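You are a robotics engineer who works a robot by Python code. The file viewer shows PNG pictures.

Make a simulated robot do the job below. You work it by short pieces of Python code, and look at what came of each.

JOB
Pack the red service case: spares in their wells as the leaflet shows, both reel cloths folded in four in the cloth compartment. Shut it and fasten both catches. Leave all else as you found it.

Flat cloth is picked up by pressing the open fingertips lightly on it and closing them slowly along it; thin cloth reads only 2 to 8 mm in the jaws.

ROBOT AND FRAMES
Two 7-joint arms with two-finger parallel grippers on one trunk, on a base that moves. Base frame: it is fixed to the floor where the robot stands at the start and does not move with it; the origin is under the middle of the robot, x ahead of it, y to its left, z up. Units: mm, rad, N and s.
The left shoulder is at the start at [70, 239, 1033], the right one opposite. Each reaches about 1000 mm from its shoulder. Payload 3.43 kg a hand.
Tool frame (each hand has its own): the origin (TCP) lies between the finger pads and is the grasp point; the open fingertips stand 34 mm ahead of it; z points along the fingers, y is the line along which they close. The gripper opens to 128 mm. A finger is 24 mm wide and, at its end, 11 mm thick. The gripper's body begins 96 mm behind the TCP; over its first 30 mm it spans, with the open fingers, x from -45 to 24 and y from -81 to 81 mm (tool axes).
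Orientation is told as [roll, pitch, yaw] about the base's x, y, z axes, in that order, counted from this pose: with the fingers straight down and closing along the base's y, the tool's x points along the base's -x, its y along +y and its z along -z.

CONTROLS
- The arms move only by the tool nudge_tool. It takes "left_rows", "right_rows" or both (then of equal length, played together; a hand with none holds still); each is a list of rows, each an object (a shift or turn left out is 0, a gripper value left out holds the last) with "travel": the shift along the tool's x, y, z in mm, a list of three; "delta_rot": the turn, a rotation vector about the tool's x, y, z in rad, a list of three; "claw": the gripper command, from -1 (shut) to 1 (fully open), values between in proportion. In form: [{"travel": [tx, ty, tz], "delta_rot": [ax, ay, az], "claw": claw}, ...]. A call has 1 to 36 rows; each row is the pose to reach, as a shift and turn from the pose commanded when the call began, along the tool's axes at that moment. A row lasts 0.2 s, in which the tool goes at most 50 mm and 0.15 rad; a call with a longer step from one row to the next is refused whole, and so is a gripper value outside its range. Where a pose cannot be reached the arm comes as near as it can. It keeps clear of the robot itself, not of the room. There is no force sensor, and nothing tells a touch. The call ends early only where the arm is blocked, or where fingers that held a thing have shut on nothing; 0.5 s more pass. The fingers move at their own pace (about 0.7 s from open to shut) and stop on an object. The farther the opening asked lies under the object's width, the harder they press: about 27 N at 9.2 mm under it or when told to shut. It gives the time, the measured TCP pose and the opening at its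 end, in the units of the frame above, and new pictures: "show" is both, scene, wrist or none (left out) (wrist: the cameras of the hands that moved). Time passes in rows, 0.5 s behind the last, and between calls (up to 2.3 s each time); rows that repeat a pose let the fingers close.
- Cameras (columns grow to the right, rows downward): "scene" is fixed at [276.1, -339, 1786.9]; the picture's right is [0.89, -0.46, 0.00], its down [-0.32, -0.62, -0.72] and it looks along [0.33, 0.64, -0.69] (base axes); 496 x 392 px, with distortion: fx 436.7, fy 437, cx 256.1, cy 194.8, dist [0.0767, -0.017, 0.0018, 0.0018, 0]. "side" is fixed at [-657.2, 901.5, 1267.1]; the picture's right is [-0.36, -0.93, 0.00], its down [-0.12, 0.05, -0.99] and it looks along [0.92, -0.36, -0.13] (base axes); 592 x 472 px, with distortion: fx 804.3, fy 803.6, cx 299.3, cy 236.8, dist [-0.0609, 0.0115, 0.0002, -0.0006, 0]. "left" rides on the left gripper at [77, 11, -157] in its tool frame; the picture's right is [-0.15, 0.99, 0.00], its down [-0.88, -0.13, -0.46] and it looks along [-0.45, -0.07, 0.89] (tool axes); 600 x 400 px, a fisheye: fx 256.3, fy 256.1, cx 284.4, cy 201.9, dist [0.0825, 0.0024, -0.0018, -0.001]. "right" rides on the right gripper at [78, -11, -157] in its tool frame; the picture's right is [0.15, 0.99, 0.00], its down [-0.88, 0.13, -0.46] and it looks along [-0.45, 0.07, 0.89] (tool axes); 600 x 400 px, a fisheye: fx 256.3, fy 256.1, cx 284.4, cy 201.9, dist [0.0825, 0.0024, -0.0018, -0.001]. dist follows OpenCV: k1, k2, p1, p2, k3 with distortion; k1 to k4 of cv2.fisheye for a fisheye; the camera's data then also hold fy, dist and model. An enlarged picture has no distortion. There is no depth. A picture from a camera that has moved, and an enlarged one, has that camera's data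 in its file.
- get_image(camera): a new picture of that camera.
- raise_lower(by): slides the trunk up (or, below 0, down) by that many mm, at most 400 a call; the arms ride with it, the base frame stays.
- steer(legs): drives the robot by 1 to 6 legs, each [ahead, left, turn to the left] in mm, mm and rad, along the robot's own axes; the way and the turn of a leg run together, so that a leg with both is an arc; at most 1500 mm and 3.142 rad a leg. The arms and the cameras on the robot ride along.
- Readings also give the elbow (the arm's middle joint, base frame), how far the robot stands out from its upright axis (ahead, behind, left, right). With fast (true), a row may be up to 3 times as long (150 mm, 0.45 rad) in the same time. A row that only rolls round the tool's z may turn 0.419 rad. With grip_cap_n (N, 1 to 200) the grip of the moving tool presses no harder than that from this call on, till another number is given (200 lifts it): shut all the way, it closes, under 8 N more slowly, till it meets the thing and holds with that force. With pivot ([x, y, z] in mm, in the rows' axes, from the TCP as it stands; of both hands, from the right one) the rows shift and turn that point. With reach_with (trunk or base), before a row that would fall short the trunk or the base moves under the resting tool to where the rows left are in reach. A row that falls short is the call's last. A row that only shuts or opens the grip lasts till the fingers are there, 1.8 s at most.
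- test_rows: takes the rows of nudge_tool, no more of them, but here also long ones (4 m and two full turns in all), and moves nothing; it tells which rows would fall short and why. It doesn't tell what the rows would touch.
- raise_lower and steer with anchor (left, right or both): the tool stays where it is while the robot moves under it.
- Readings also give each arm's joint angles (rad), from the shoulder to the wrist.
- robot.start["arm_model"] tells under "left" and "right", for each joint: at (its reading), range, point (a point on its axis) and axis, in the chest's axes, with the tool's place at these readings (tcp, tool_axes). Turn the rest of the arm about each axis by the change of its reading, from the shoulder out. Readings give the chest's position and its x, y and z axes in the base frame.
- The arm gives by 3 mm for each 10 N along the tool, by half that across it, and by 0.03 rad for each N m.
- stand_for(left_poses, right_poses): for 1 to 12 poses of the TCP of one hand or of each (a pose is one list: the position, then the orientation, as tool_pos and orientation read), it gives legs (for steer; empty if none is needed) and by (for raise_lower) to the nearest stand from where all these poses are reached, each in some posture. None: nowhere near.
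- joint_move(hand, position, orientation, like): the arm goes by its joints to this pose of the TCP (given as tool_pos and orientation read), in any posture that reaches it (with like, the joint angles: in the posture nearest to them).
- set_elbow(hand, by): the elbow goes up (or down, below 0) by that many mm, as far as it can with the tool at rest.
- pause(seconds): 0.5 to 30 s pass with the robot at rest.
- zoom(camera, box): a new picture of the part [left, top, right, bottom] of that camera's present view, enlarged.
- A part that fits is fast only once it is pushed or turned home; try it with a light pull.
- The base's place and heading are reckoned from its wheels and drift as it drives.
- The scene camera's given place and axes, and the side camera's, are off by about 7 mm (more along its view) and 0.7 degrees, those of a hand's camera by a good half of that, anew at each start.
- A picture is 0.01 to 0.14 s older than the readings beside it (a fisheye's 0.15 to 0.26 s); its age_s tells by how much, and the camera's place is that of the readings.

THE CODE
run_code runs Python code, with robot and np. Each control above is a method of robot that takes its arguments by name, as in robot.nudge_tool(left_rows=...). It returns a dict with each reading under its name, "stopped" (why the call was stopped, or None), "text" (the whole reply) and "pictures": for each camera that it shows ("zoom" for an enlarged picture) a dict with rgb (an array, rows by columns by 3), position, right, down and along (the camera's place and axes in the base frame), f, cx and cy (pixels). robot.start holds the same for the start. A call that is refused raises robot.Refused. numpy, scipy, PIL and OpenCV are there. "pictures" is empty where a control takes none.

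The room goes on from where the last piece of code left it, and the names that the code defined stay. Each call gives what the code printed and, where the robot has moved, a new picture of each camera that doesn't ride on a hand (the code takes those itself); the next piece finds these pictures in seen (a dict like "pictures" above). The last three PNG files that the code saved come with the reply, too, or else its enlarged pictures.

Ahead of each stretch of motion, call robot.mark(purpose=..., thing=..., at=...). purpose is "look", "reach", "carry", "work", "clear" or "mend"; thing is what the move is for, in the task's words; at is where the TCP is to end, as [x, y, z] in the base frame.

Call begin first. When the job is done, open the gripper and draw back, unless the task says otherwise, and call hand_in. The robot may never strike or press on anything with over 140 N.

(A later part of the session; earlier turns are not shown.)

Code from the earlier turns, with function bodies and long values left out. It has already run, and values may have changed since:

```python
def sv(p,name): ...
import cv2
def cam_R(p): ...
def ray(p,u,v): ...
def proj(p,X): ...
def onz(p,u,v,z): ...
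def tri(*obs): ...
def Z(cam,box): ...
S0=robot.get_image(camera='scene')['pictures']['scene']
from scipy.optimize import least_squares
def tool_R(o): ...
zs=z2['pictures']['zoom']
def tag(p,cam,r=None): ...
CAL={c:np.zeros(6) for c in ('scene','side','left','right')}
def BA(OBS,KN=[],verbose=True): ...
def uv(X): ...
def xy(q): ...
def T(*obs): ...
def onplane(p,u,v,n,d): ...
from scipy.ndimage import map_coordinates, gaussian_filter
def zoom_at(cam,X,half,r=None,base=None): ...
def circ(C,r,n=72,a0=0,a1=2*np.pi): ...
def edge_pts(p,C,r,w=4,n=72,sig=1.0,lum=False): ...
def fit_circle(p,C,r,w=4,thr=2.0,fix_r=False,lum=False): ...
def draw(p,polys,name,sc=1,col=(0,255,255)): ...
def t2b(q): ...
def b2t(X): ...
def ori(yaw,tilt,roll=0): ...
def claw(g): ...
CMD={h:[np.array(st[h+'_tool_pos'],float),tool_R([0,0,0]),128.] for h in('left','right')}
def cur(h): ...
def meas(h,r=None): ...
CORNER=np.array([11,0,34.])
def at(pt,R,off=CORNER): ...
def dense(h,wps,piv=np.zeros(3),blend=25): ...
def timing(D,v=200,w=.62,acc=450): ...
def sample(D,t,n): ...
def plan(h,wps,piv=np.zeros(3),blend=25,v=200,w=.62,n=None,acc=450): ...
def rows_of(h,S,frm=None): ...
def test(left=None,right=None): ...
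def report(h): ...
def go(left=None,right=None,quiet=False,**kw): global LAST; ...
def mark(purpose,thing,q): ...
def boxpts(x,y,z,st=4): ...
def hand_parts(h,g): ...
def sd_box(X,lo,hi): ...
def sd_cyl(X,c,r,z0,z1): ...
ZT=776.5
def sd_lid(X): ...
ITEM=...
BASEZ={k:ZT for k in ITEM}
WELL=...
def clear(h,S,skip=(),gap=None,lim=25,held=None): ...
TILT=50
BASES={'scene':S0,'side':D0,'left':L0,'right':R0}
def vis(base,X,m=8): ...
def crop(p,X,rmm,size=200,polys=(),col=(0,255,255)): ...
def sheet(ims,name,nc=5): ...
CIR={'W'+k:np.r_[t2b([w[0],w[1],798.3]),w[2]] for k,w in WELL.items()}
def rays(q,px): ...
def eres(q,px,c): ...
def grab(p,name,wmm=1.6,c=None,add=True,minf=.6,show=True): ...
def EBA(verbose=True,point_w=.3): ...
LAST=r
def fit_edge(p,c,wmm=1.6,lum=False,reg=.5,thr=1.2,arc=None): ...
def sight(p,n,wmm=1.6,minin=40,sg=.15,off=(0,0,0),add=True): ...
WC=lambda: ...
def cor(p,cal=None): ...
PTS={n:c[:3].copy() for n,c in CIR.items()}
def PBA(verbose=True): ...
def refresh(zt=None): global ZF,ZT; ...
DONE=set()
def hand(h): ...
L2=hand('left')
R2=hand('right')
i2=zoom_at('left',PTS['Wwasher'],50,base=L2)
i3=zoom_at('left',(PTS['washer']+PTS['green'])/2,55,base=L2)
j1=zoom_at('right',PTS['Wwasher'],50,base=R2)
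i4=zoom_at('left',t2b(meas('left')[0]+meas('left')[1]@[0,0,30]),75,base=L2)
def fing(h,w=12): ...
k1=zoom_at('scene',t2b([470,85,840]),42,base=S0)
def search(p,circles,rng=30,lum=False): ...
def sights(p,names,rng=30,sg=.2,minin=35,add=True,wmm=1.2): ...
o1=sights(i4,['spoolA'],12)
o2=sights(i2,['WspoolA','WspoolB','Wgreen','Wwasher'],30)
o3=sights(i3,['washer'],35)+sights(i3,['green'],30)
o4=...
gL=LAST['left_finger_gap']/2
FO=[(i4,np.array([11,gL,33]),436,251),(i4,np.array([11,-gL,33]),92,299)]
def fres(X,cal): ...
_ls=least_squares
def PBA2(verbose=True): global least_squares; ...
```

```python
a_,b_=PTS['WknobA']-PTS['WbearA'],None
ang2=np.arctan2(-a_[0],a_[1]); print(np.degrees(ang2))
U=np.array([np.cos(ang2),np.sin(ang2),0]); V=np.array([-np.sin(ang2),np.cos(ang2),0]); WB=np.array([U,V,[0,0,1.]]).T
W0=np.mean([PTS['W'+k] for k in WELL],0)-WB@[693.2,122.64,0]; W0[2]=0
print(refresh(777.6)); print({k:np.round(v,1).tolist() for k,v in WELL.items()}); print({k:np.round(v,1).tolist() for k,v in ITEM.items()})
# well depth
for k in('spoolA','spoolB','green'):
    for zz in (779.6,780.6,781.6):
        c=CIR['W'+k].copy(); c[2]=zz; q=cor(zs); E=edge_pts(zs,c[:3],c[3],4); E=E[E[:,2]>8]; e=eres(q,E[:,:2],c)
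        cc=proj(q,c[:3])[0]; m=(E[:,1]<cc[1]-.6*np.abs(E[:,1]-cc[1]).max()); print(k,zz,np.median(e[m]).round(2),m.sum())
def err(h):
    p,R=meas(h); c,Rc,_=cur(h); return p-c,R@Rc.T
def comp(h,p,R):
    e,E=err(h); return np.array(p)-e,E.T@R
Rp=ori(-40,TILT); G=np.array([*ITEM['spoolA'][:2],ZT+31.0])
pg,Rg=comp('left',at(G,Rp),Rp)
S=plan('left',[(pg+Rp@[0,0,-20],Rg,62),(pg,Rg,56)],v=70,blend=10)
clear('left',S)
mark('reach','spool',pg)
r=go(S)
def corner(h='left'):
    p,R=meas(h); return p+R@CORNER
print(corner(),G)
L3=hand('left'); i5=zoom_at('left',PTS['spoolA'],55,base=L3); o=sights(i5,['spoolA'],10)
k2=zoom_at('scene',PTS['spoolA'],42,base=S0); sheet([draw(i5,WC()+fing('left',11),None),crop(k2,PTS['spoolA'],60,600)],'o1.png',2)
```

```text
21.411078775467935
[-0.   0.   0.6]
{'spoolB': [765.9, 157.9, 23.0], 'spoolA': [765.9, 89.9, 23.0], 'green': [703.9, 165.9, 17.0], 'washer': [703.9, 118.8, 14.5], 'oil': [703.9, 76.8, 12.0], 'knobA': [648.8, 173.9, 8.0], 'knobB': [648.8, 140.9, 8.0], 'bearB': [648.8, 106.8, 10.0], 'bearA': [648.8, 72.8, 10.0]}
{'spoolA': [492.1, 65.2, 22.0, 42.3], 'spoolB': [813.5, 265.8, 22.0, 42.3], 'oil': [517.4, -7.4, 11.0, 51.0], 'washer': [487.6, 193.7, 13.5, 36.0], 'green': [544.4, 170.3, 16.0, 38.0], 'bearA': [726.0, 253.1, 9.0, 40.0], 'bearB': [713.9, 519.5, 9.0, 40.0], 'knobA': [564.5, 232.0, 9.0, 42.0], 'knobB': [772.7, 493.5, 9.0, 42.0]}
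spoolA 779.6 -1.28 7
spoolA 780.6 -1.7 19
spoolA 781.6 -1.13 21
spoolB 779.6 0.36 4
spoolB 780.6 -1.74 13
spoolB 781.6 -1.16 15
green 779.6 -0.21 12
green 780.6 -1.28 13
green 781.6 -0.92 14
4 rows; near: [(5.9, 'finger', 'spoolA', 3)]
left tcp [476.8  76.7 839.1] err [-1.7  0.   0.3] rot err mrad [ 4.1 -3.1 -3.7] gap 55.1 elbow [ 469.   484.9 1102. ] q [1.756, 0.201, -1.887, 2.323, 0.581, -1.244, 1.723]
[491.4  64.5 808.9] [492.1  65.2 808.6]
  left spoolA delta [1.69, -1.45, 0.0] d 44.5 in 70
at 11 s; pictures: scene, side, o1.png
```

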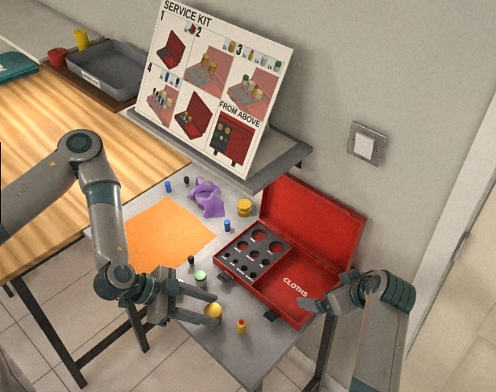

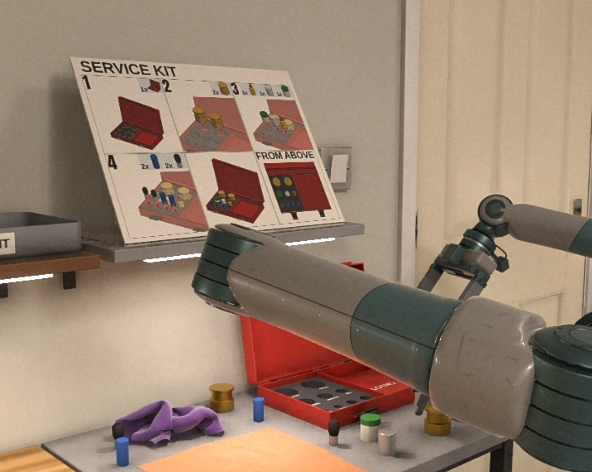

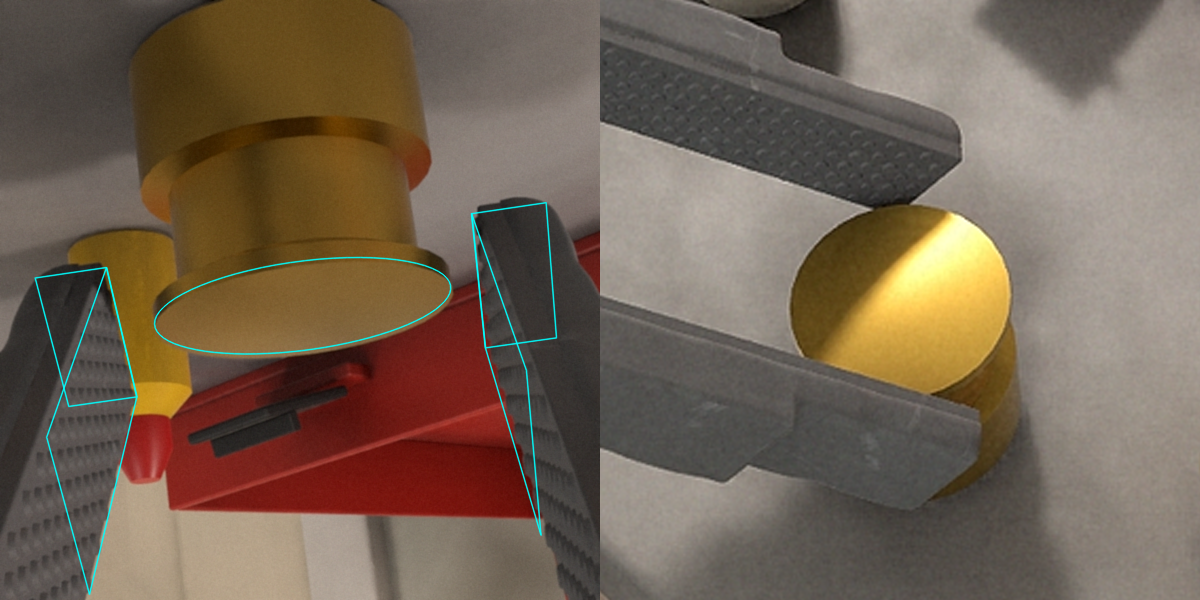

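```python
def shut(h,dy=0,cap=15,d=(0,0,0)):
    p,R,g=cur(h); p=p+R@[0,dy,0]+np.array(d)
    S=([(p,R,g)] if (dy or np.any(d)) else [])+[(p,R,0.)]
    return go(**{h:S},grip_cap_n=cap)
def cylpts(c,r,z0,z1):
    return np.vstack([circ([c[0],c[1],z],r,24) for z in np.linspace(z0,z1,6)])
mark('reach','spool',cur('left')[0])
r=shut('left',0.8)
p,R=meas('left'); print(corner())
HB=R.T@(np.array([*ITEM['spoolA'][:2],ZT])-p); print('bottom in tool',HB); HB[1]=0
held=(cylpts(ITEM['spoolA'],22,ZT,ZT+42)-p)@R
Rq=ori(-28,TILT); w=WELL['spoolA']
def hov(w,z,R): return at([w[0],w[1],z],R,HB)
c0,Rc,_=cur('left'); b0=c0+Rc@HB
S=plan('left',[(at(b0+[0,0,48],Rc,HB),Rc),(hov([w[0]-6,w[1]],ZT+46,Rq),Rq),(hov(w,ZF+4,Rq),Rq)],blend=[25,14],v=[120,190,60])
clear('left',S,skip=['spoolA'],gap=44,held=held); test(S)
L4=hand('left'); i6=zoom_at('left',PTS['spoolA'],55,base=L4); sights(i6,['spoolA'],10,add=False); sv(i6,'o1.png')
```

```text
left tcp [477.6  77.8 838.9] err [-1.4  0.5  0.1] rot err mrad [ 1.1 -5.7 -2.4] gap 42.1 elbow [ 468.8  487.1 1101. ] q [1.754, 0.206, -1.887, 2.323, 0.576, -1.244, 1.721]
[492.4  65.5 808.8]
bottom in tool [35.  -0.6 53.9]
12 rows; near: [(3.8, 'held', 'foam', 11), (9.2, 'held', 'table', 0), (9.4, 'held', 'wB', 11), (12.4, 'held', 'lid', 11), (12.4, 'held', 'wD', 10), (13.2, 'finger', 'lid', 11), (14.3, 'held', 'wF', 5), (23.8, 'finger', 'wD', 11)]
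every row is in reach
  left spoolA delta [1.78, -1.39, 0.0] d 45.0 in 58
at 12 s; pictures: scene, side, o1.png
```

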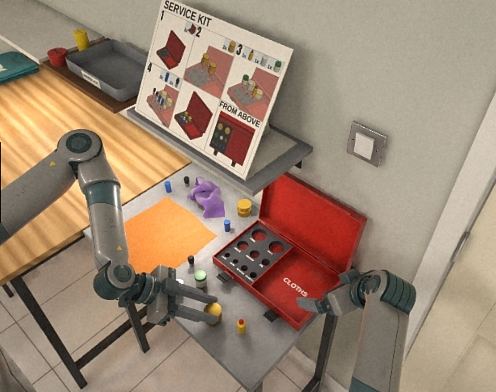

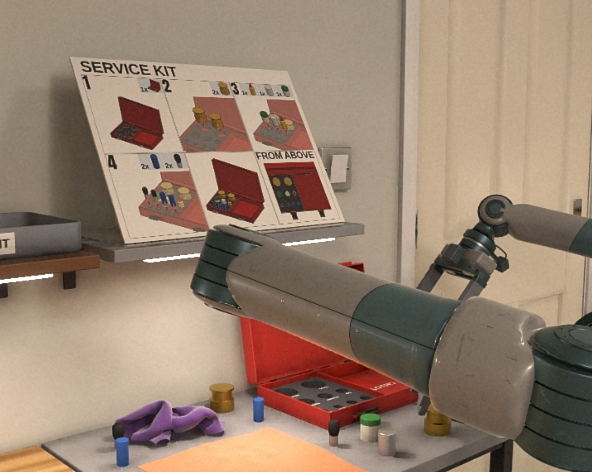

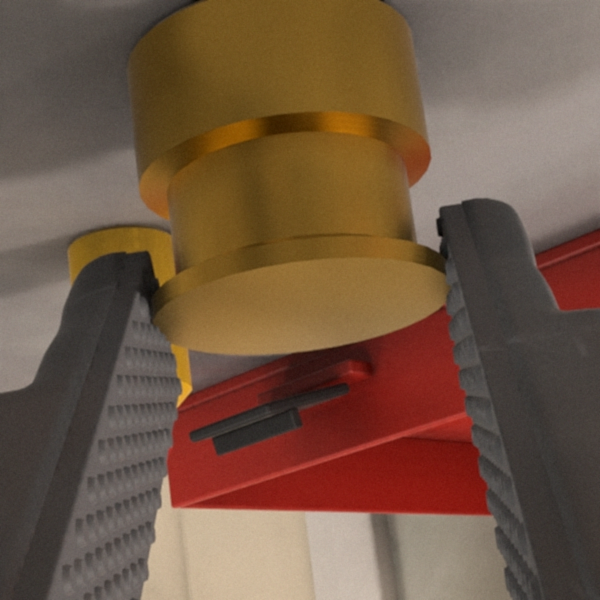

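```python
mark('carry','spool',S[-1][0])
r=go(S)
def looks(X,cams=('left','right','scene','side')):
    out={}
    for c in cams:
        b=hand(c) if c in('left','right') else BASES[c]
        out[c]=zoom_at(c,t2b(X),{'left':50,'right':50,'scene':42,'side':50}[c],base=b)
    return out
def held_circles(r,h,rt=None,hand_='left'):
    p,R=meas(hand_); b=p+R@HB
    return [circ(t2b(b),r),circ(t2b(b+[0,0,h]),rt or r)]
V_=looks([w[0],w[1],ZF+12])
wc=CIR['WspoolA']
sheet([crop(V_[c],t2b([w[0],w[1],ZF+15]),42,550,[circ(wc[:3],wc[3])]+held_circles(22,42)) for c in V_],'o1.png',2)
```

```text
left tcp [748.3  98.7 865.1] err [-1.  -0.   0.7] rot err mrad [ 1.1 -2.1 -2.7] gap 42.1 elbow [ 466.4  489.2 1110. ] q [1.777, 0.211, -1.911, 1.573, 0.897, -0.808, 1.288]
at 15 s; pictures: scene, side, o1.png
```

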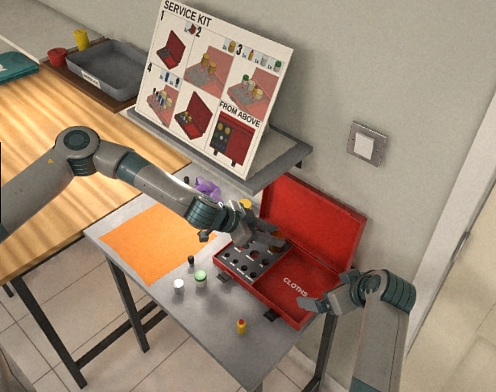

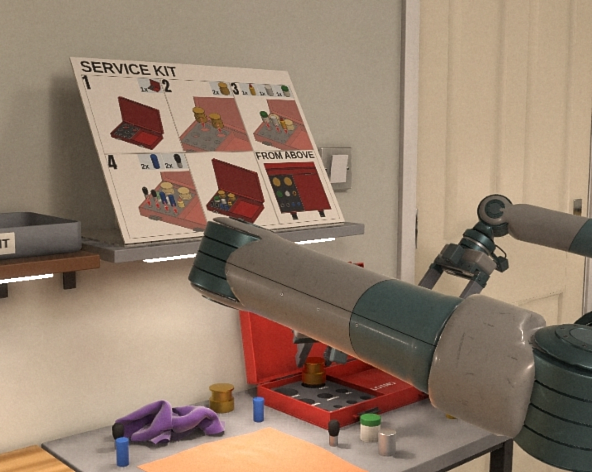

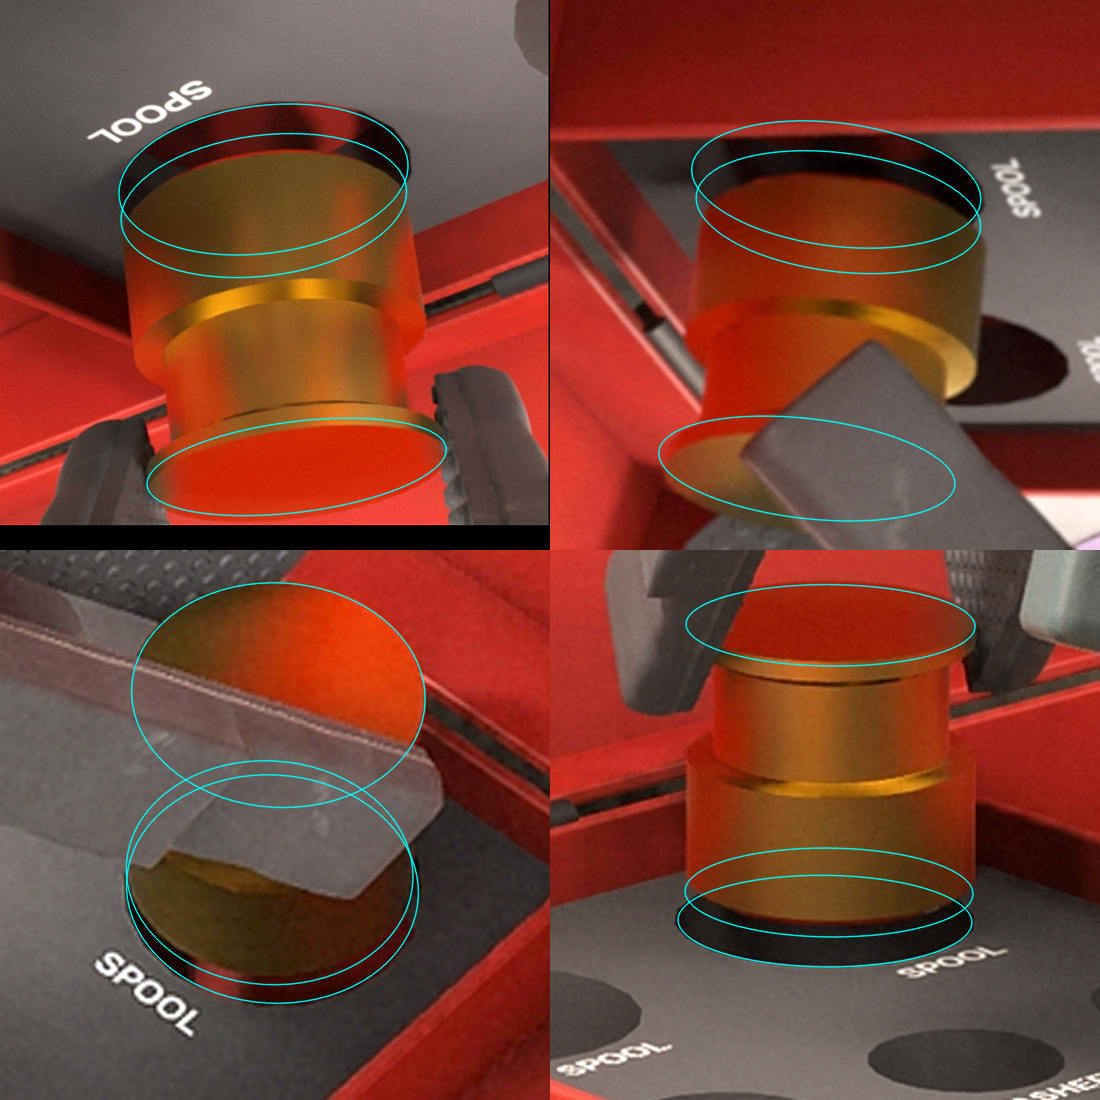

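```python
def prof_edges(p,q,X,Tg,wmm,lum=False,sig=None):
    pxmm=q['f']/((X.mean(0)-q['position'])@q['along']); sig=sig or max(.9,pxmm*.22)
    key=('sm',round(sig,2))
    if key not in p: p[key]=gaussian_filter(p['rgb'].astype(float),(sig,sig,0))
    im=p[key]; H,W=im.shape[:2]; A=proj(q,X); B=proj(q,X+Tg*.05)-A; B/=np.linalg.norm(B,axis=1)[:,None]; N=np.stack([B[:,1],-B[:,0]],1)
    w=max(2.5,wmm*pxmm); s=np.arange(-w-.5,w+.51,.25); out=[]
    for i,(a,nv) in enumerate(zip(A,N)):
        if not(w+1<a[0]<W-w-2 and w+1<a[1]<H-w-2): continue
        pts=a+s[:,None]*nv; v=np.stack([map_coordinates(im[...,c],[pts[:,1],pts[:,0]],order=1) for c in range(3)],1)
        g=np.linalg.norm(v[4:]-v[:-4],axis=1); j=np.argmax(g)
        if 0<j<len(g)-1 and g[j]>1.5: out.append([i,s[j+2]/pxmm,*nv])
    return np.array(out).reshape(-1,4),pxmm
def near_arc(q,C,r,half=80,n=33):
    d=q['position']-C; a0=np.arctan2(d[1],d[0]); a=a0+np.radians(np.linspace(-half,half,n))
    e=np.stack([np.cos(a),np.sin(a),0*a],1); return C+r*e,np.stack([-e[:,1],e[:,0],0*a],1)
def register(p,k):
    q=cor(p); c=CIR['W'+k]; r=WELL[k][2]-.12; tot=np.zeros(2)
    for wm in(1.6,.9,.7):
        X,Tg=near_arc(q,c[:3],r,95,45)
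        if p['cam'] in('scene','side'): return q,tot,0
        for k2 in WELL:
            if k2!=k and k2 not in DONE and p['cam']=='right':
                Y,T2=near_arc(q,CIR['W'+k2][:3],WELL[k2][2]-.2,175,30); X=np.vstack([X,Y]); Tg=np.vstack([Tg,T2])
        E,pxmm=prof_edges(p,q,X,Tg,wm)
        if len(E)<8: return q,tot,0
        s=_ls(lambda x:np.r_[E[:,2:4]@x-E[:,1],x*.1],[0,0.],loss='cauchy',f_scale=.15); q['cx']+=s.x[0]*pxmm; q['cy']+=s.x[1]*pxmm; tot+=s.x
    return q,tot,int((np.abs(s.fun[:-2])<.3).sum())
def obj_feats(q,B,r,z0,z1):
    d=q['position']-B; D=np.hypot(d[0],d[1]); a0=np.arctan2(d[1],d[0]); X,Tg=near_arc(q,B+[0,0,z0],r,75,21); X=[X];Tg=[Tg]
    for sg in(1,-1):
        a=a0+sg*np.arccos(r/D); zz=np.linspace(z0+1.5,z1,10)
        X.append(B+np.c_[np.full(10,r*np.cos(a)),np.full(10,r*np.sin(a)),zz]); Tg.append(np.tile([0,0,1.],(10,1)))
    return np.vstack(X),np.vstack(Tg)
SHAPE={'spool':(22,2,16),'oil':(11,2,16),'washe':(13.5,2,16),'green':(15.9,2,16),'bear':(9,2,16),'knob':(7,2,14)}
def shape(k): return [v for s,v in SHAPE.items() if k.startswith(s)][0]
def offset(k,V_,use=None):
    r,z0,z1=shape(k); p,R=meas('left'); B=t2b(p+R@HB); B0=B.copy(); Q={}
    for c in V_:
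        if use is None or c in use: Q[c],sh,ni=register(V_[c],k); print(' ',c,'shift',sh.round(2).tolist(),ni)
    for wm in(2.2,1.3,.9):
        J=[];y=[];who=[]
        for c,q in Q.items():
            X,Tg=obj_feats(q,B,r,z0,z1); E,pxmm=prof_edges(V_[c],q,X,Tg,wm); idx=E[:,0].astype(int); A=proj(q,X[idx]) if len(idx) else None
            if A is None: continue
            J.append(np.stack([((proj(q,X[idx]+e)-A)*E[:,2:4]).sum(1)/pxmm for e in np.eye(3)],1)); y.append(E[:,1]); who+=[c]*len(E)
        J=np.vstack(J); y=np.concatenate(y); s=_ls(lambda x:np.r_[J@x-y,x*.1],np.zeros(3),loss='cauchy',f_scale=.2); B=B+s.x
    who=np.array(who); f=s.fun[:-3]; print('  inliers',{c:(int((np.abs(f[who==c])<.35).sum()),int((who==c).sum())) for c in Q})
    off=b2t(B)-[*WELL[k][:2],ZF]; print('offset from well',off.round(2).tolist(),'by readings',(b2t(B0)-[*WELL[k][:2],ZF]).round(2).tolist())
    ims=[]
    for c,q in Q.items():
        pp=V_[c]; X=t2b([*WELL[k][:2],ZF+14]); cc=proj(q,X)[0]; hw=(r+20)*q['f']/((X-q['position'])@q['along']); sc=200/hw
        M=np.array([[sc,0,200-sc*cc[0]],[0,sc,200-sc*cc[1]]]); im=cv2.warpAffine(pp['rgb'],M,(400,400),flags=cv2.INTER_CUBIC)
        for Y,col in((obj_feats(q,B,r,z0,z1)[0],(0,255,255)),(near_arc(q,CIR['W'+k][:3],WELL[k][2],100,21)[0],(0,255,0))):
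            for a in proj(q,Y)*sc+M[:,2]: cv2.circle(im,tuple(int(round(t)) for t in a),1,col,-1)
        ims.append(im)
    sheet(ims,'o1.png',4 if len(ims)!=4 else 2)
    return off
off=offset('spoolA',V_)
```

```text
left shift [0.27, -0.07] 44
  right shift [0.16, 0.16] 114
  scene shift [0.0, 0.0] 0
  side shift [0.0, 0.0] 0
  inliers {'left': (39, 41), 'right': (29, 40), 'scene': (14, 35), 'side': (23, 39)}
offset from well [-1.88, 0.39, 6.04] by readings [-0.88, 0.01, 4.74]
at 15 s; pictures: o1.png
```

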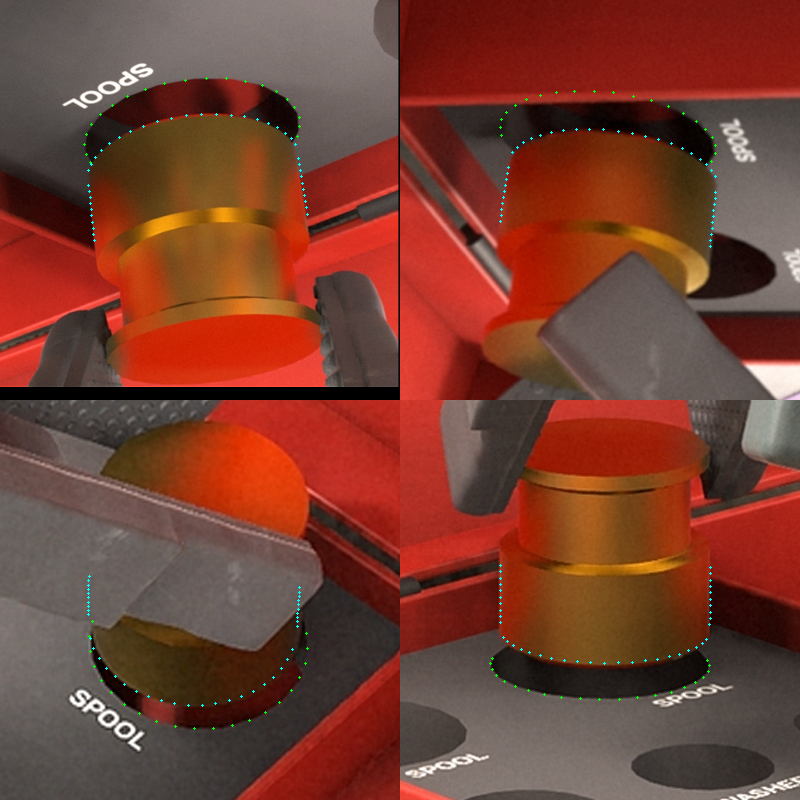

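```python
def insert(k,off,down):
    p,R,g=cur('left'); d=np.array([-off[0],-off[1],0]); z0=min(1.5,down/8)
    n=max(3,int(np.ceil((down-z0)/6)))
    S=[(p+d+[0,0,-z0*.4],R,g),(p+d+[0,0,-z0],R,g)]+[(p+d+[0,0,-z0-(down-z0)*i/n],R,g) for i in range(1,n+1)]
    mark('carry',NAME[k],S[-1][0]); return go(S)
NAME={'spoolA':'spool','spoolB':'spool','oil':'oil bottle','washer':'washer tin','green':'grease pot','bearA':'bearing tube','bearB':'bearing tube','knobA':'knob','knobB':'knob'}
r=insert('spoolA',off,22.5)
def show_in(k):
    w=WELL[k]; V2=looks([w[0],w[1],ZF+8]); wc=CIR['W'+k]; r=shape(k)[0]
    sheet([crop(V2[c],t2b([w[0],w[1],ZF+10]),r+22,400,[circ(wc[:3],w[2])]+held_circles(r,ITEM[k][3])[1:]) for c in V2],'o1.png',2)
    p,R=meas('left'); print('bottom by readings',p+R@HB-[w[0],w[1],ZF]); return V2
V2=show_in('spoolA')
```

```text
left tcp [750.2  98.1 843. ] err [-1.  -0.3  1.1] rot err mrad [ 2.4 -5.1 -1.6] gap 42.1 elbow [ 470.1  487.7 1091.9] q [1.733, 0.208, -1.911, 1.56, 0.845, -0.806, 1.304]
bottom by readings [  1.2  -0.5 -17.3]
at 17 s; pictures: scene, side, o1.png
```

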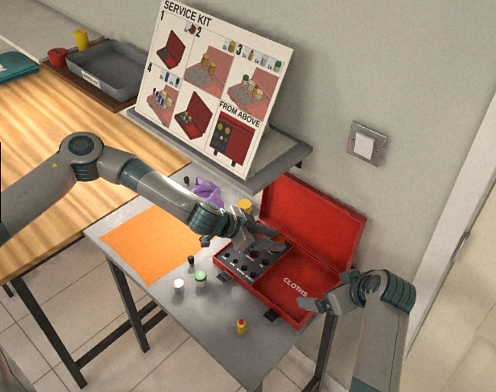

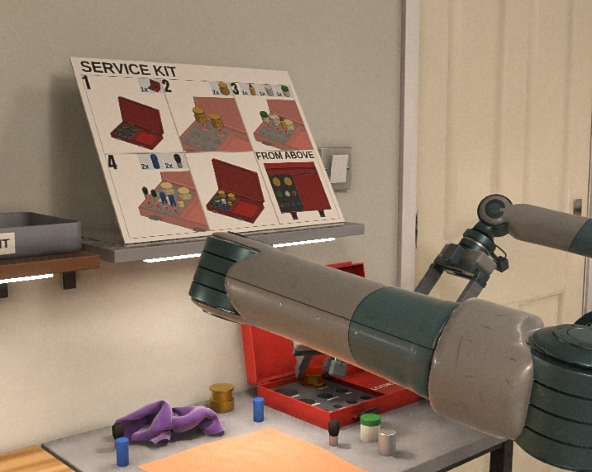

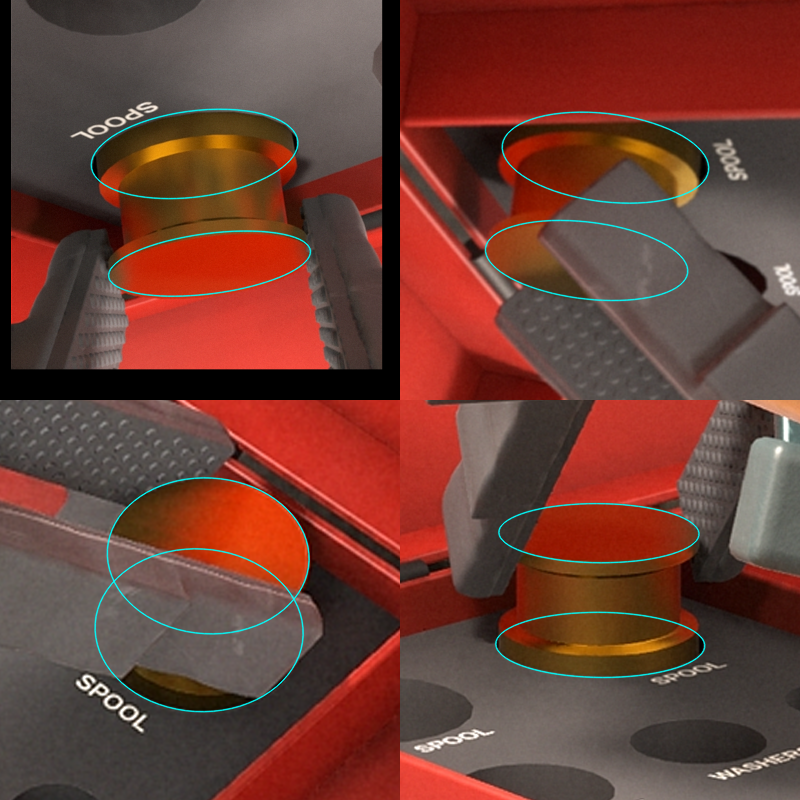

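```python
ZFLOOR=ZT+3
def placed(k):
    DONE.add(k); ITEM[k][:2]=list(WELL[k][:2]); BASEZ[k]=ZFLOOR
ERR=np.array([-1.1,0,.6])
def plan_pick(k,yaw,depth,vias=(),back=42,open_=14,rel=None,up=0,v=190):
    c=ITEM[k]; Rp=ori(yaw,TILT); G=np.array([c[0],c[1],ZT+c[3]-depth]); pg=at(G,Rp)-ERR; g=2*c[2]+open_
    p,R,_=cur('left'); wps=[(p+R@[0,0,-back*.55]+[0,0,back*.45+up],R,rel)]+[(at(q,Rv),Rv,g+6) for q,Rv in vias]+[(pg+Rp@[0,0,-24]+[0,0,16],Rp,g+4),(pg,Rp,g)]
    p0=list(CMD['left']); CMD['left'][2]=rel
    S=plan('left',wps,blend=18,v=[110]+[v]*(len(wps)-2)+[70]); CMD['left']=p0
    return [(p,R,rel)]+S
def do_pick(k,S,prev):
    mark('clear',NAME[prev],S[0][0]); go(S[:1],quiet=True)
    mark('reach',NAME[k],S[-1][0]); go(S[1:])
placed('spoolA')
S=plan_pick('spoolB',-12,11.3,vias=[([755,215,850],ori(-18,TILT))],rel=52)
clear('left',S); test(S)
```

```text
12 rows; near: [(2.1, 'finger', 'wD', 0), (3.5, 'finger', 'spoolA', 1), (5.3, 'finger', 'lid', 0), (6.8, 'finger', 'spoolB', 11), (10.2, 'finger', 'wB', 0), (11.9, 'finger', 'foam', 0)]
every row is in reach
at 17 s; pictures: scene, side
```

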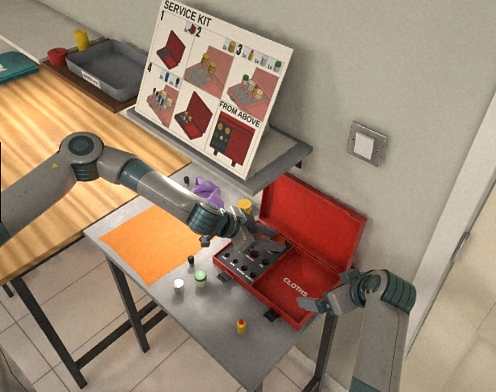

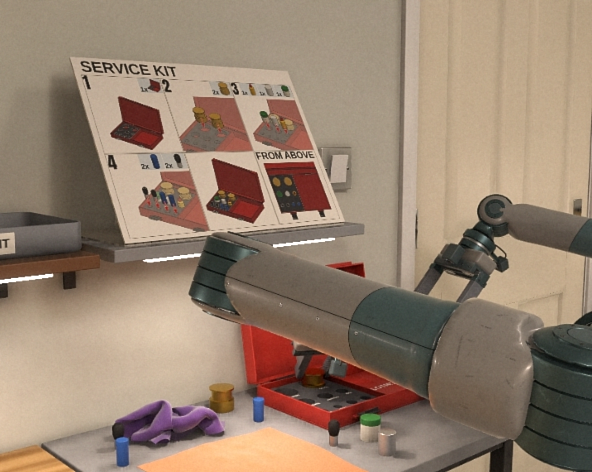

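```python
do_pick('spoolB',S,'spoolA')
def centring(k,zr=None):
    c=ITEM[k]; b=hand('left'); X=t2b([c[0],c[1],ZT+c[3]/2]); z=zoom_at('left',X,55,base=b); q=cor(z)
    p,R=meas('left'); r,z0,z1=shape(k); B=t2b([c[0],c[1],ZT]); ey=WB@R[:,1]
    for wm in(2.5,1.2,.9):
        Xf,Tg=obj_feats(q,B,r,z0,z1); E,pxmm=prof_edges(z,q,Xf,Tg,wm); idx=E[:,0].astype(int); A=proj(q,Xf[idx])
        J=np.stack([((proj(q,Xf[idx]+e)-A)*E[:,2:4]).sum(1)/pxmm for e in(ey,np.array([0,0,1.]))],1)
        s=_ls(lambda x:np.r_[J@x-E[:,1],x*.1],np.zeros(2),loss='cauchy',f_scale=.2); B=B+s.x[0]*ey+[0,0,s.x[1]]
    dy=(R.T@(b2t(B)-p))[1]; dmap=(R.T@(np.array([c[0],c[1],ZT])-p))
    print('dy seen',round(dy,2),'map',dmap.round(2).tolist(),'dz',round(B[2]-ZT,2),'inl',(np.abs(s.fun[:-2])<.35).sum(),'corner',corner()-[c[0],c[1],ZT+c[3]])
    im=draw(z,[y[None] for y in obj_feats(q,B,r,z0,z1)[0]]+fing('left',11),None)
    sz=zoom_at('scene',X,42,base=S0); sheet([im,crop(sz,X,55,600,fing('left',11))],'o1.png',2)
    return dy
dy=centring('spoolB')
```

```text
left tcp [795.  270.1 838.9] err [-1.1  0.3  0.6] rot err mrad [ 1.2 -0.6  1.3] gap 58.7 elbow [ 444.8  584.6 1094. ] q [1.754, 0.438, -1.963, 1.613, 0.808, -0.869, 1.398]
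dy seen -0.18 map [34.76, -0.44, 53.95] dz -0.89 inl 24 corner [  0.1   0.4 -11.3]
at 20 s; pictures: scene, side, o1.png
```

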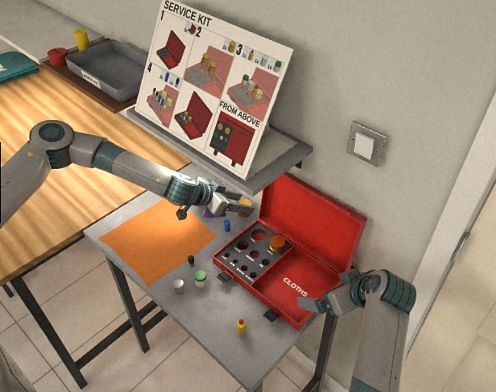

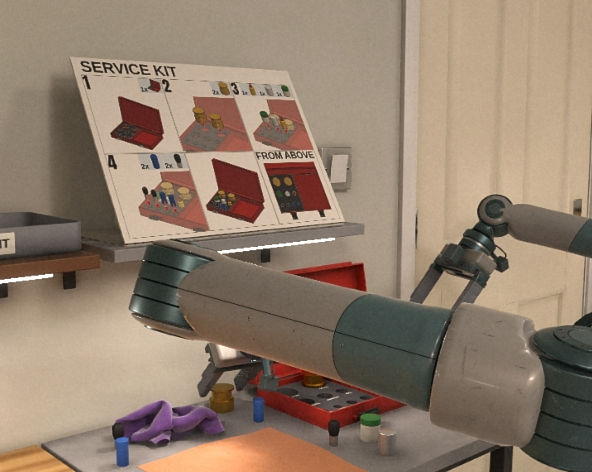

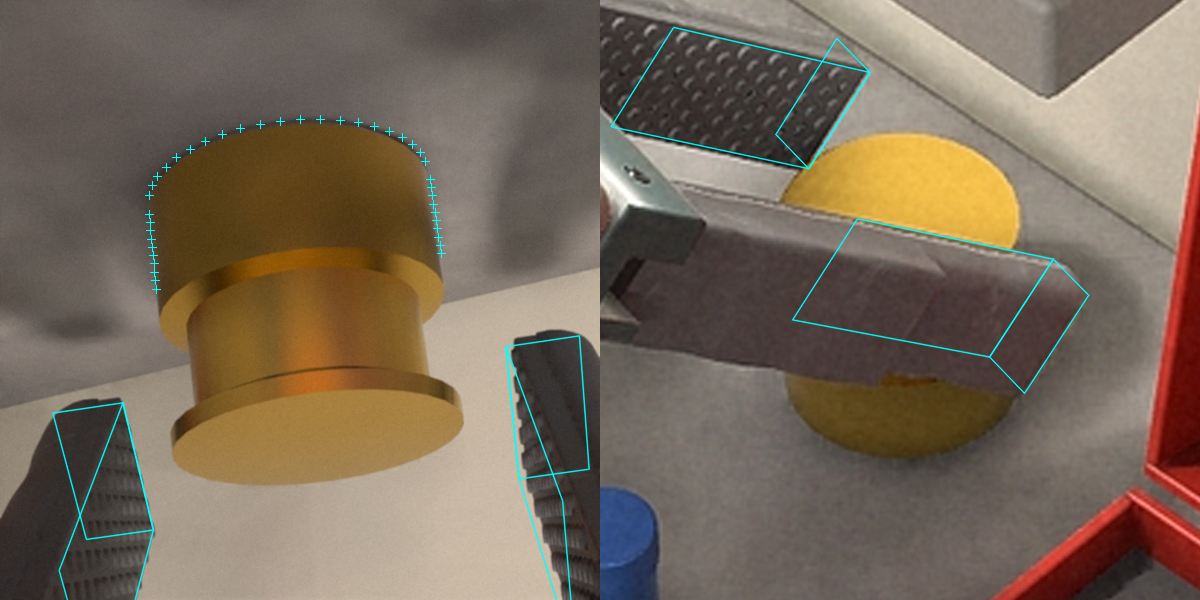

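```python
def grip(k,dy=0,cap=15):
    global HB,held
    mark('reach',NAME[k],cur('left')[0]); shut('left',dy,cap)
    p,R=meas('left'); c=ITEM[k]; HB=R.T@(np.array([c[0],c[1],ZT])-p); HB[1]=0
    held=(cylpts(p+R@HB,c[2],ZT,ZT+c[3])-p)@R
    print('gap',LAST['left_finger_gap'],'HB',HB)
BIAS=np.array([.8,-.3,0])
def plan_carry(k,yaw,lift=46,vias=(),first=(0,0),hz=3,last=(-5,0)):
    Rq=ori(yaw,TILT); w=WELL[k]; c0,Rc,_=cur('left'); b0=c0+Rc@HB; e=BIAS-ERR
    wps=[(at([b0[0]+first[0],b0[1]+first[1],ZT+lift],Rc,HB),Rc)]+[(at(q,Rv,HB),Rv) for q,Rv in vias]+[(at([w[0]+last[0],w[1]+last[1],ZT+lift],Rq,HB)+e,Rq),(at([w[0],w[1],ZF+hz],Rq,HB)+e,Rq)]
    S=plan('left',wps,blend=[20]*(len(wps)-2)+[12],v=[120]+[190]*(len(wps)-2)+[60])
    clear('left',S,skip=[k],gap=2*ITEM[k][2],held=held); test(S); return S
grip('spoolB')
S=plan_carry('spoolB',-28,vias=[([768,235,ZT+48],ori(-18,TILT))],first=(-16,0),last=(-2,4))
```

```text
left tcp [795.  269.8 839.2] err [-1.1  0.   0.9] rot err mrad [3.5 1.  1.6] gap 42.5 elbow [ 445.4  583.3 1094. ] q [1.756, 0.436, -1.963, 1.611, 0.815, -0.871, 1.393]
gap 42.5 HB [34.9  0.  54.2]
9 rows; near: [(2.3, 'held', 'foam', 8), (6.4, 'held', 'table', 0), (7.2, 'held', 'wB', 8), (10.2, 'held', 'lid', 8), (11.3, 'finger', 'lid', 8), (11.5, 'held', 'wL', 6), (16.6, 'wrist', 'shelf', 2), (20.6, 'held', 'bearA', 3), (21.3, 'finger', 'spoolA', 8), (22.3, 'finger', 'wL', 8)]
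every row is in reach
at 21 s; pictures: scene, side
```

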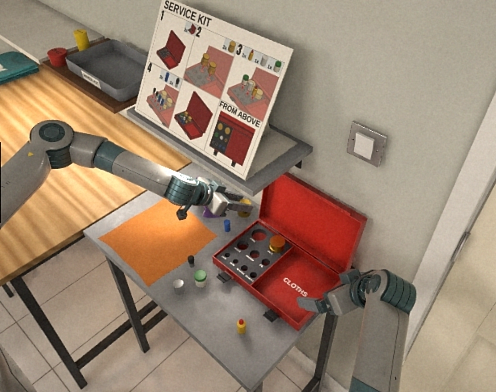

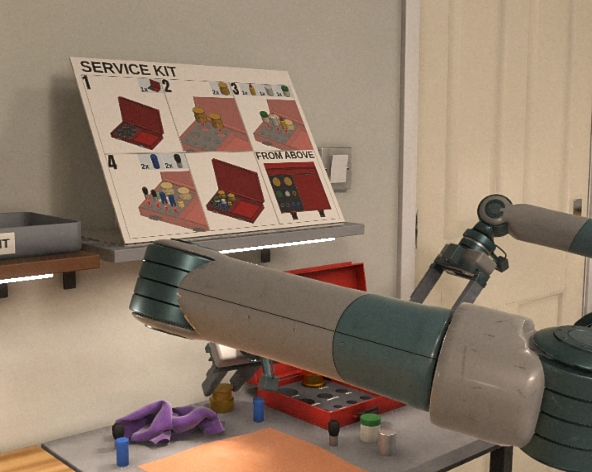

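```python
def lagged(h,S,tau=.2):
    p,R,g=cur(h); out=[]; prev=p.copy(); x=p.copy()
    for q,Rq,g in S+[S[-1]]:
        for i in range(1,5):
            x=x+(prev+(q-prev)*i/4-x)*(1-np.exp(-.05/tau))
            if i%2==0: out.append((x.copy(),Rq,g))
        prev=q
    return out
def plan_carry(k,yaw,lift=46,vias=(),first=(0,0),hz=3,last=(-5,0),v=180):
    Rq=ori(yaw,TILT); w=WELL[k]; c0,Rc,_=cur('left'); b0=c0+Rc@HB; e=BIAS-ERR
    wps=[(at([b0[0]+first[0],b0[1]+first[1],ZT+lift],Rc,HB),Rc)]+[(at(q,Rv,HB),Rv) for q,Rv in vias]+[(at([w[0]+last[0],w[1]+last[1],ZT+lift],Rq,HB)+e,Rq),(at([w[0],w[1],ZF+hz],Rq,HB)+e,Rq)]
    S=plan('left',wps,blend=[16]*(len(wps)-2)+[10],v=[100]+[v]*(len(wps)-2)+[45],acc=300)
    clear('left',S+lagged('left',S),skip=[k,'table'],gap=2*ITEM[k][2],held=held); test(S); return S
def do_carry(k,S,use=None):
    global V_
    mark('carry',NAME[k],S[-1][0]); go(S); w=WELL[k]
    V_=looks([w[0],w[1],ZF+12]); return offset(k,V_,use)
S=plan_carry('spoolB',-28,vias=[([767,235,ZT+48],ori(-18,TILT))],first=(-18,0),last=(-2,1),v=100)
off=do_carry('spoolB',S)
```

```text
38 rows; near: [(2.3, 'held', 'foam', 11), (7.2, 'held', 'wB', 11), (9.4, 'held', 'wL', 32), (10.2, 'held', 'lid', 11), (11.3, 'finger', 'lid', 11), (17.9, 'wrist', 'shelf', 2), (19.4, 'held', 'bearA', 4), (21.3, 'finger', 'spoolA', 11), (22.3, 'finger', 'wL', 11), (23.8, 'held', 'spoolA', 11)]
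every row is in reach
left tcp [750.  166.8 863.8] err [-1.   0.2  0.9] rot err mrad [ 3.8 -2.4  1.4] gap 42.5 elbow [ 453.4  549.  1112. ] q [1.791, 0.353, -1.934, 1.667, 0.883, -0.773, 1.257]
  left shift [-0.22, -1.36] 45
  right shift [0.13, -0.13] 95
  scene shift [0.0, 0.0] 0
  side shift [0.0, 0.0] 0
  inliers {'left': (19, 25), 'right': (14, 26), 'scene': (26, 32), 'side': (34, 39)}
offset from well [0.76, 0.47, 3.56] by readings [1.06, 0.17, 3.3]
at 24 s; pictures: scene, side, o1.png
```

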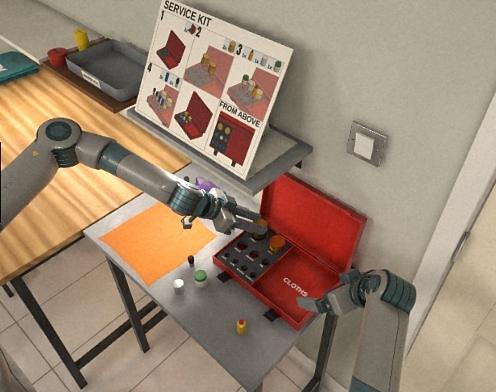

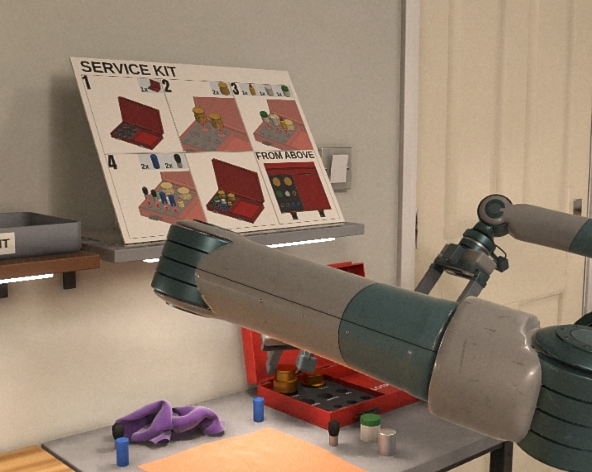

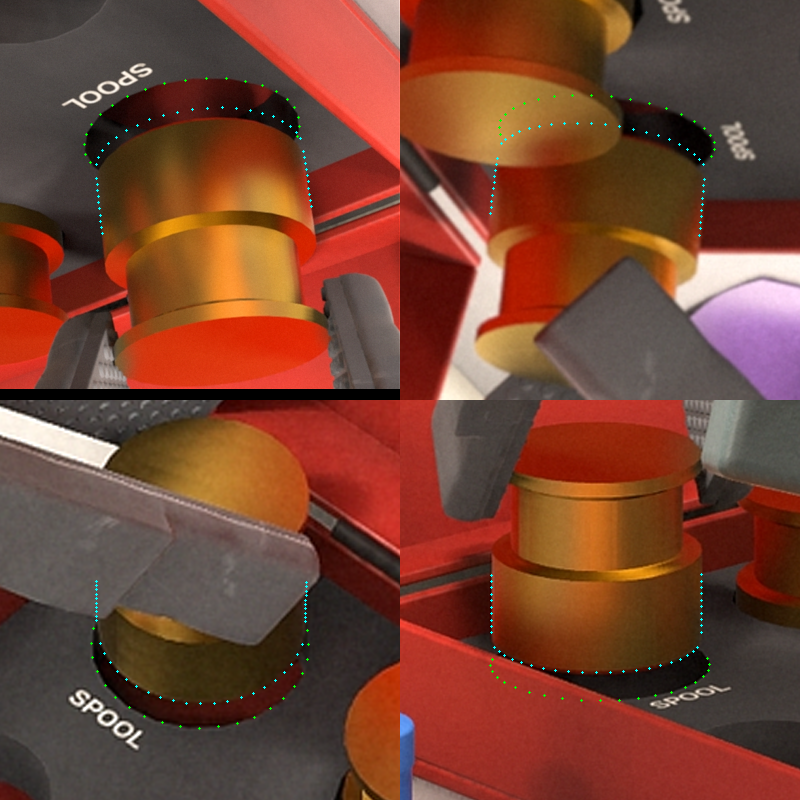

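```python
r=insert('spoolB',np.array([.85,.4,0]),20.7); V2=show_in('spoolB')
```

```text
left tcp [749.  166.4 843.1] err [-1.2  0.2  0.9] rot err mrad [ 3.8 -2.4  3.4] gap 42.5 elbow [ 456.5  548.9 1096. ] q [1.751, 0.353, -1.93, 1.665, 0.833, -0.777, 1.278]
bottom by readings [  0.1  -0.2 -17.4]
at 26 s; pictures: scene, side, o1.png
```

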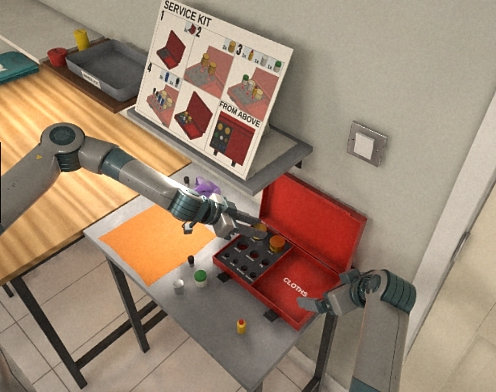

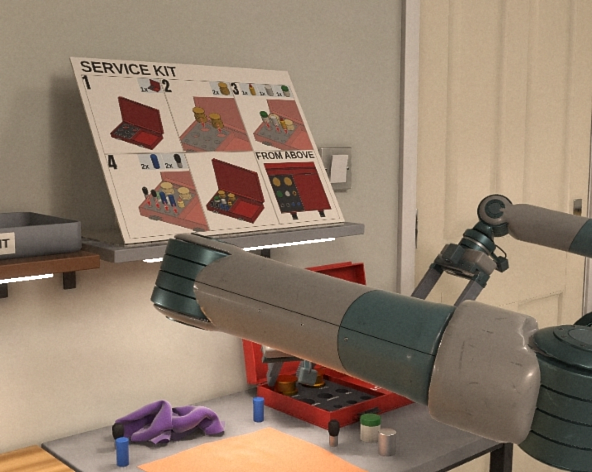

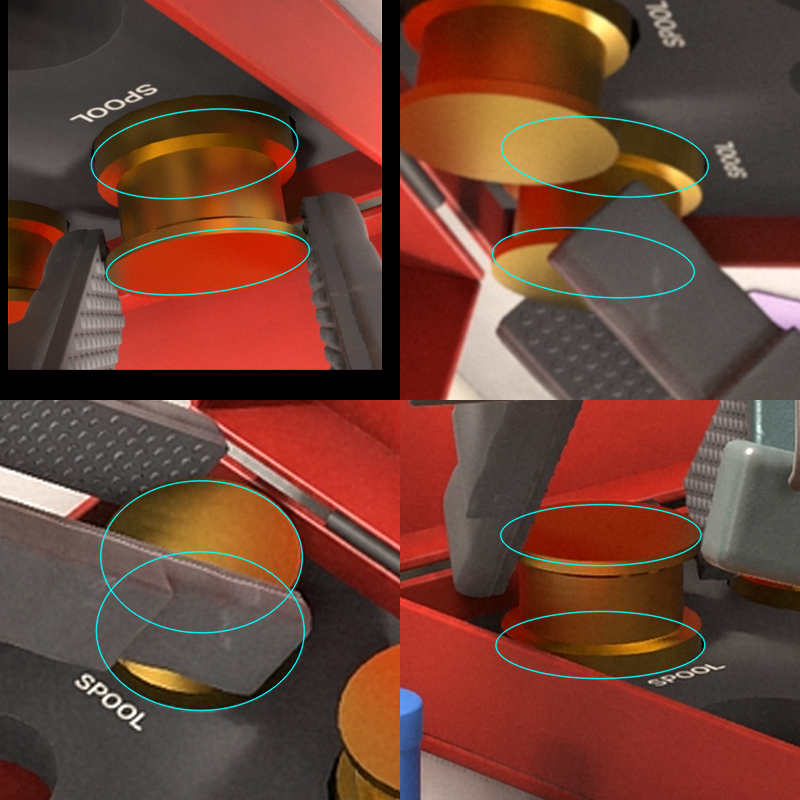

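```python
placed('spoolB')
def hand_parts(h,g):
    g=max(g,0)/2; s=1 if h=='left' else -1
    f=np.vstack([boxpts((-11.3,11.3),(k*g,k*(g+11)),(0,34),2) for k in(1,-1)]+[boxpts((-13,13),(k*g,k*(g+19)),(-96,0),5) for k in(1,-1)])
    return {'finger':(f,0),'body':(boxpts((-45,24),(-90,90),(-165,-96),10),0),'cam':(np.array([[77,11*s,-160.],[55,11*s,-175]]),28),'wrist':(np.array([[0,0,-236.],[0,0,-200]]),56)}
sI={k:list(v) for k,v in ITEM.items()}; sB=dict(BASEZ)
GH={'oil':23,'washer':24,'green':27,'bearA':27,'bearB':27,'knobA':27,'knobB':27}
for k in ['oil','washer','green','bearA','bearB','knobB','knobA']:
    print(k)
    for yaw in(-15,-30,-45,-60):
        Rq=ori(yaw,TILT); w=WELL[k]
        print('  ',yaw,end=' '); clear('left',[(at([w[0],w[1],ZFLOOR+1+GH[k]],Rq),Rq,2*ITEM[k][2]+6)],skip=[k],lim=9)
    ITEM[k][:2]=list(w[:2]); BASEZ[k]=ZFLOOR
ITEM.update(sI); BASEZ.update(sB)
```

```text
oil
   -15 1 rows; near: [(-1.5, 'finger', 'wD', 0), (5.4, 'finger', 'foam', 0)]
   -30 1 rows; near: [(-1.2, 'finger', 'wD', 0), (5.4, 'finger', 'foam', 0)]
   -45 1 rows; near: [(0.6, 'finger', 'wD', 0), (5.4, 'finger', 'foam', 0)]
   -60 1 rows; near: [(4.2, 'finger', 'wD', 0), (5.4, 'finger', 'foam', 0)]
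washer
   -15 1 rows; near: [(2.2, 'finger', 'oil', 0), (6.4, 'finger', 'foam', 0)]
   -30 1 rows; near: [(0.2, 'finger', 'oil', 0), (6.4, 'finger', 'foam', 0)]
   -45 1 rows; near: [(4.6, 'finger', 'oil', 0), (6.4, 'finger', 'foam', 0)]
   -60 1 rows; near: [(6.4, 'finger', 'foam', 0)]
green
   -15 1 rows; near: [(-0.6, 'finger', 'wL', 0), (2.8, 'finger', 'washer', 0)]
   -30 1 rows; near: [(-0.2, 'finger', 'wL', 0), (5.3, 'finger', 'washer', 0)]
   -45 1 rows; near: [(2.8, 'finger', 'wL', 0)]
   -60 1 rows; near: [(6.6, 'finger', 'wL', 0)]
bearA
   -15 1 rows; near: [(-0.8, 'finger', 'wD', 0)]
   -30 1 rows; near: [(-1.0, 'finger', 'wD', 0)]
   -45 1 rows; near: [(0.7, 'finger', 'wD', 0)]
   -60 1 rows; near: [(4.2, 'finger', 'wD', 0)]
bearB
   -15 1 rows; near: [(0.9, 'finger', 'bearA', 0)]
   -30 1 rows; near: [(0.5, 'finger', 'bearA', 0)]
   -45 1 rows; near: [(3.9, 'finger', 'bearA', 0)]
   -60 1 rows; near: [(8.0, 'finger', 'bearA', 0)]
knobB
   -15 1 rows; near: [(0.9, 'finger', 'bearB', 0)]
   -30 1 rows; near: [(0.5, 'finger', 'bearB', 0)]
   -45 1 rows; near: [(3.9, 'finger', 'bearB', 0)]
   -60 1 rows; near: [(8.0, 'finger', 'bearB', 0)]
knobA
   -15 1 rows; near: [(-1.4, 'finger', 'wL', 0), (-0.1, 'finger', 'knobB', 0)]
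   -30 1 rows; near: [(-1.5, 'finger', 'wL', 0), (-0.6, 'finger', 'knobB', 0)]
   -45 1 rows; near: [(0.7, 'finger', 'wL', 0), (2.0, 'finger', 'knobB', 0)]
   -60 1 rows; near: [(3.5, 'finger', 'wL', 0), (6.1, 'finger', 'knobB', 0)]
at 26 s; pictures: none, as the robot has not moved
```

```python
ERR=np.array([-1.1,0.1,.8]); BIAS=np.array([.2,-.2,0])
S=plan_pick('oil',-52,51-23,vias=[([600,80,862],ori(-42,TILT))],rel=51,open_=14)
clear('left',S+lagged('left',S)); rr=test(S)
if 'every row' in rr['text']:
    do_pick('oil',S,'spoolB')
```

```text
47 rows; near: [(1.4, 'finger', 'oil', 41), (3.2, 'finger', 'spoolB', 19), (3.3, 'finger', 'wL', 16), (6.9, 'finger', 'lid', 16), (8.7, 'finger', 'spoolA', 16), (11.4, 'finger', 'wB', 0), (12.8, 'finger', 'foam', 16), (22.4, 'finger', 'table', 14)]
every row is in reach
left tcp [505.2   7.7 830.7] err [-1.6  0.2  0.6] rot err mrad [1.7 3.8 0.6] gap 35.6 elbow [ 472.7  464.1 1085. ] q [1.716, 0.154, -1.859, 2.098, 0.641, -0.962, 1.457]
at 29 s; pictures: scene, side
```

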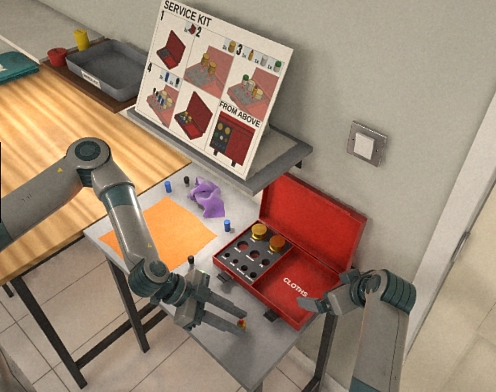

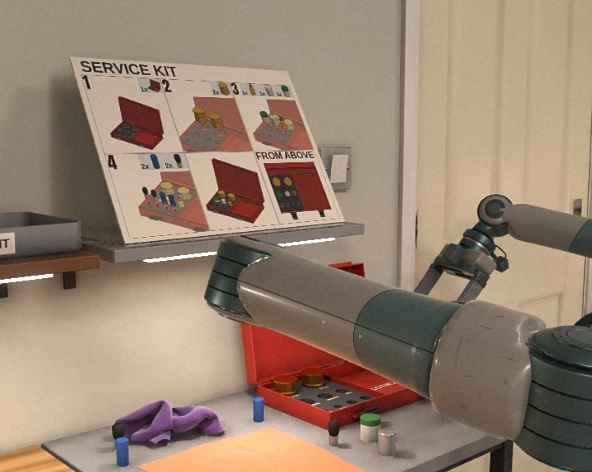

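```python
dy=centring('oil')
```

```text
dy seen -0.09 map [28.07, 0.4, 49.04] dz -0.01 inl 28 corner [ -0.6   0.2 -28.3]
at 29 s; pictures: o1.png
```

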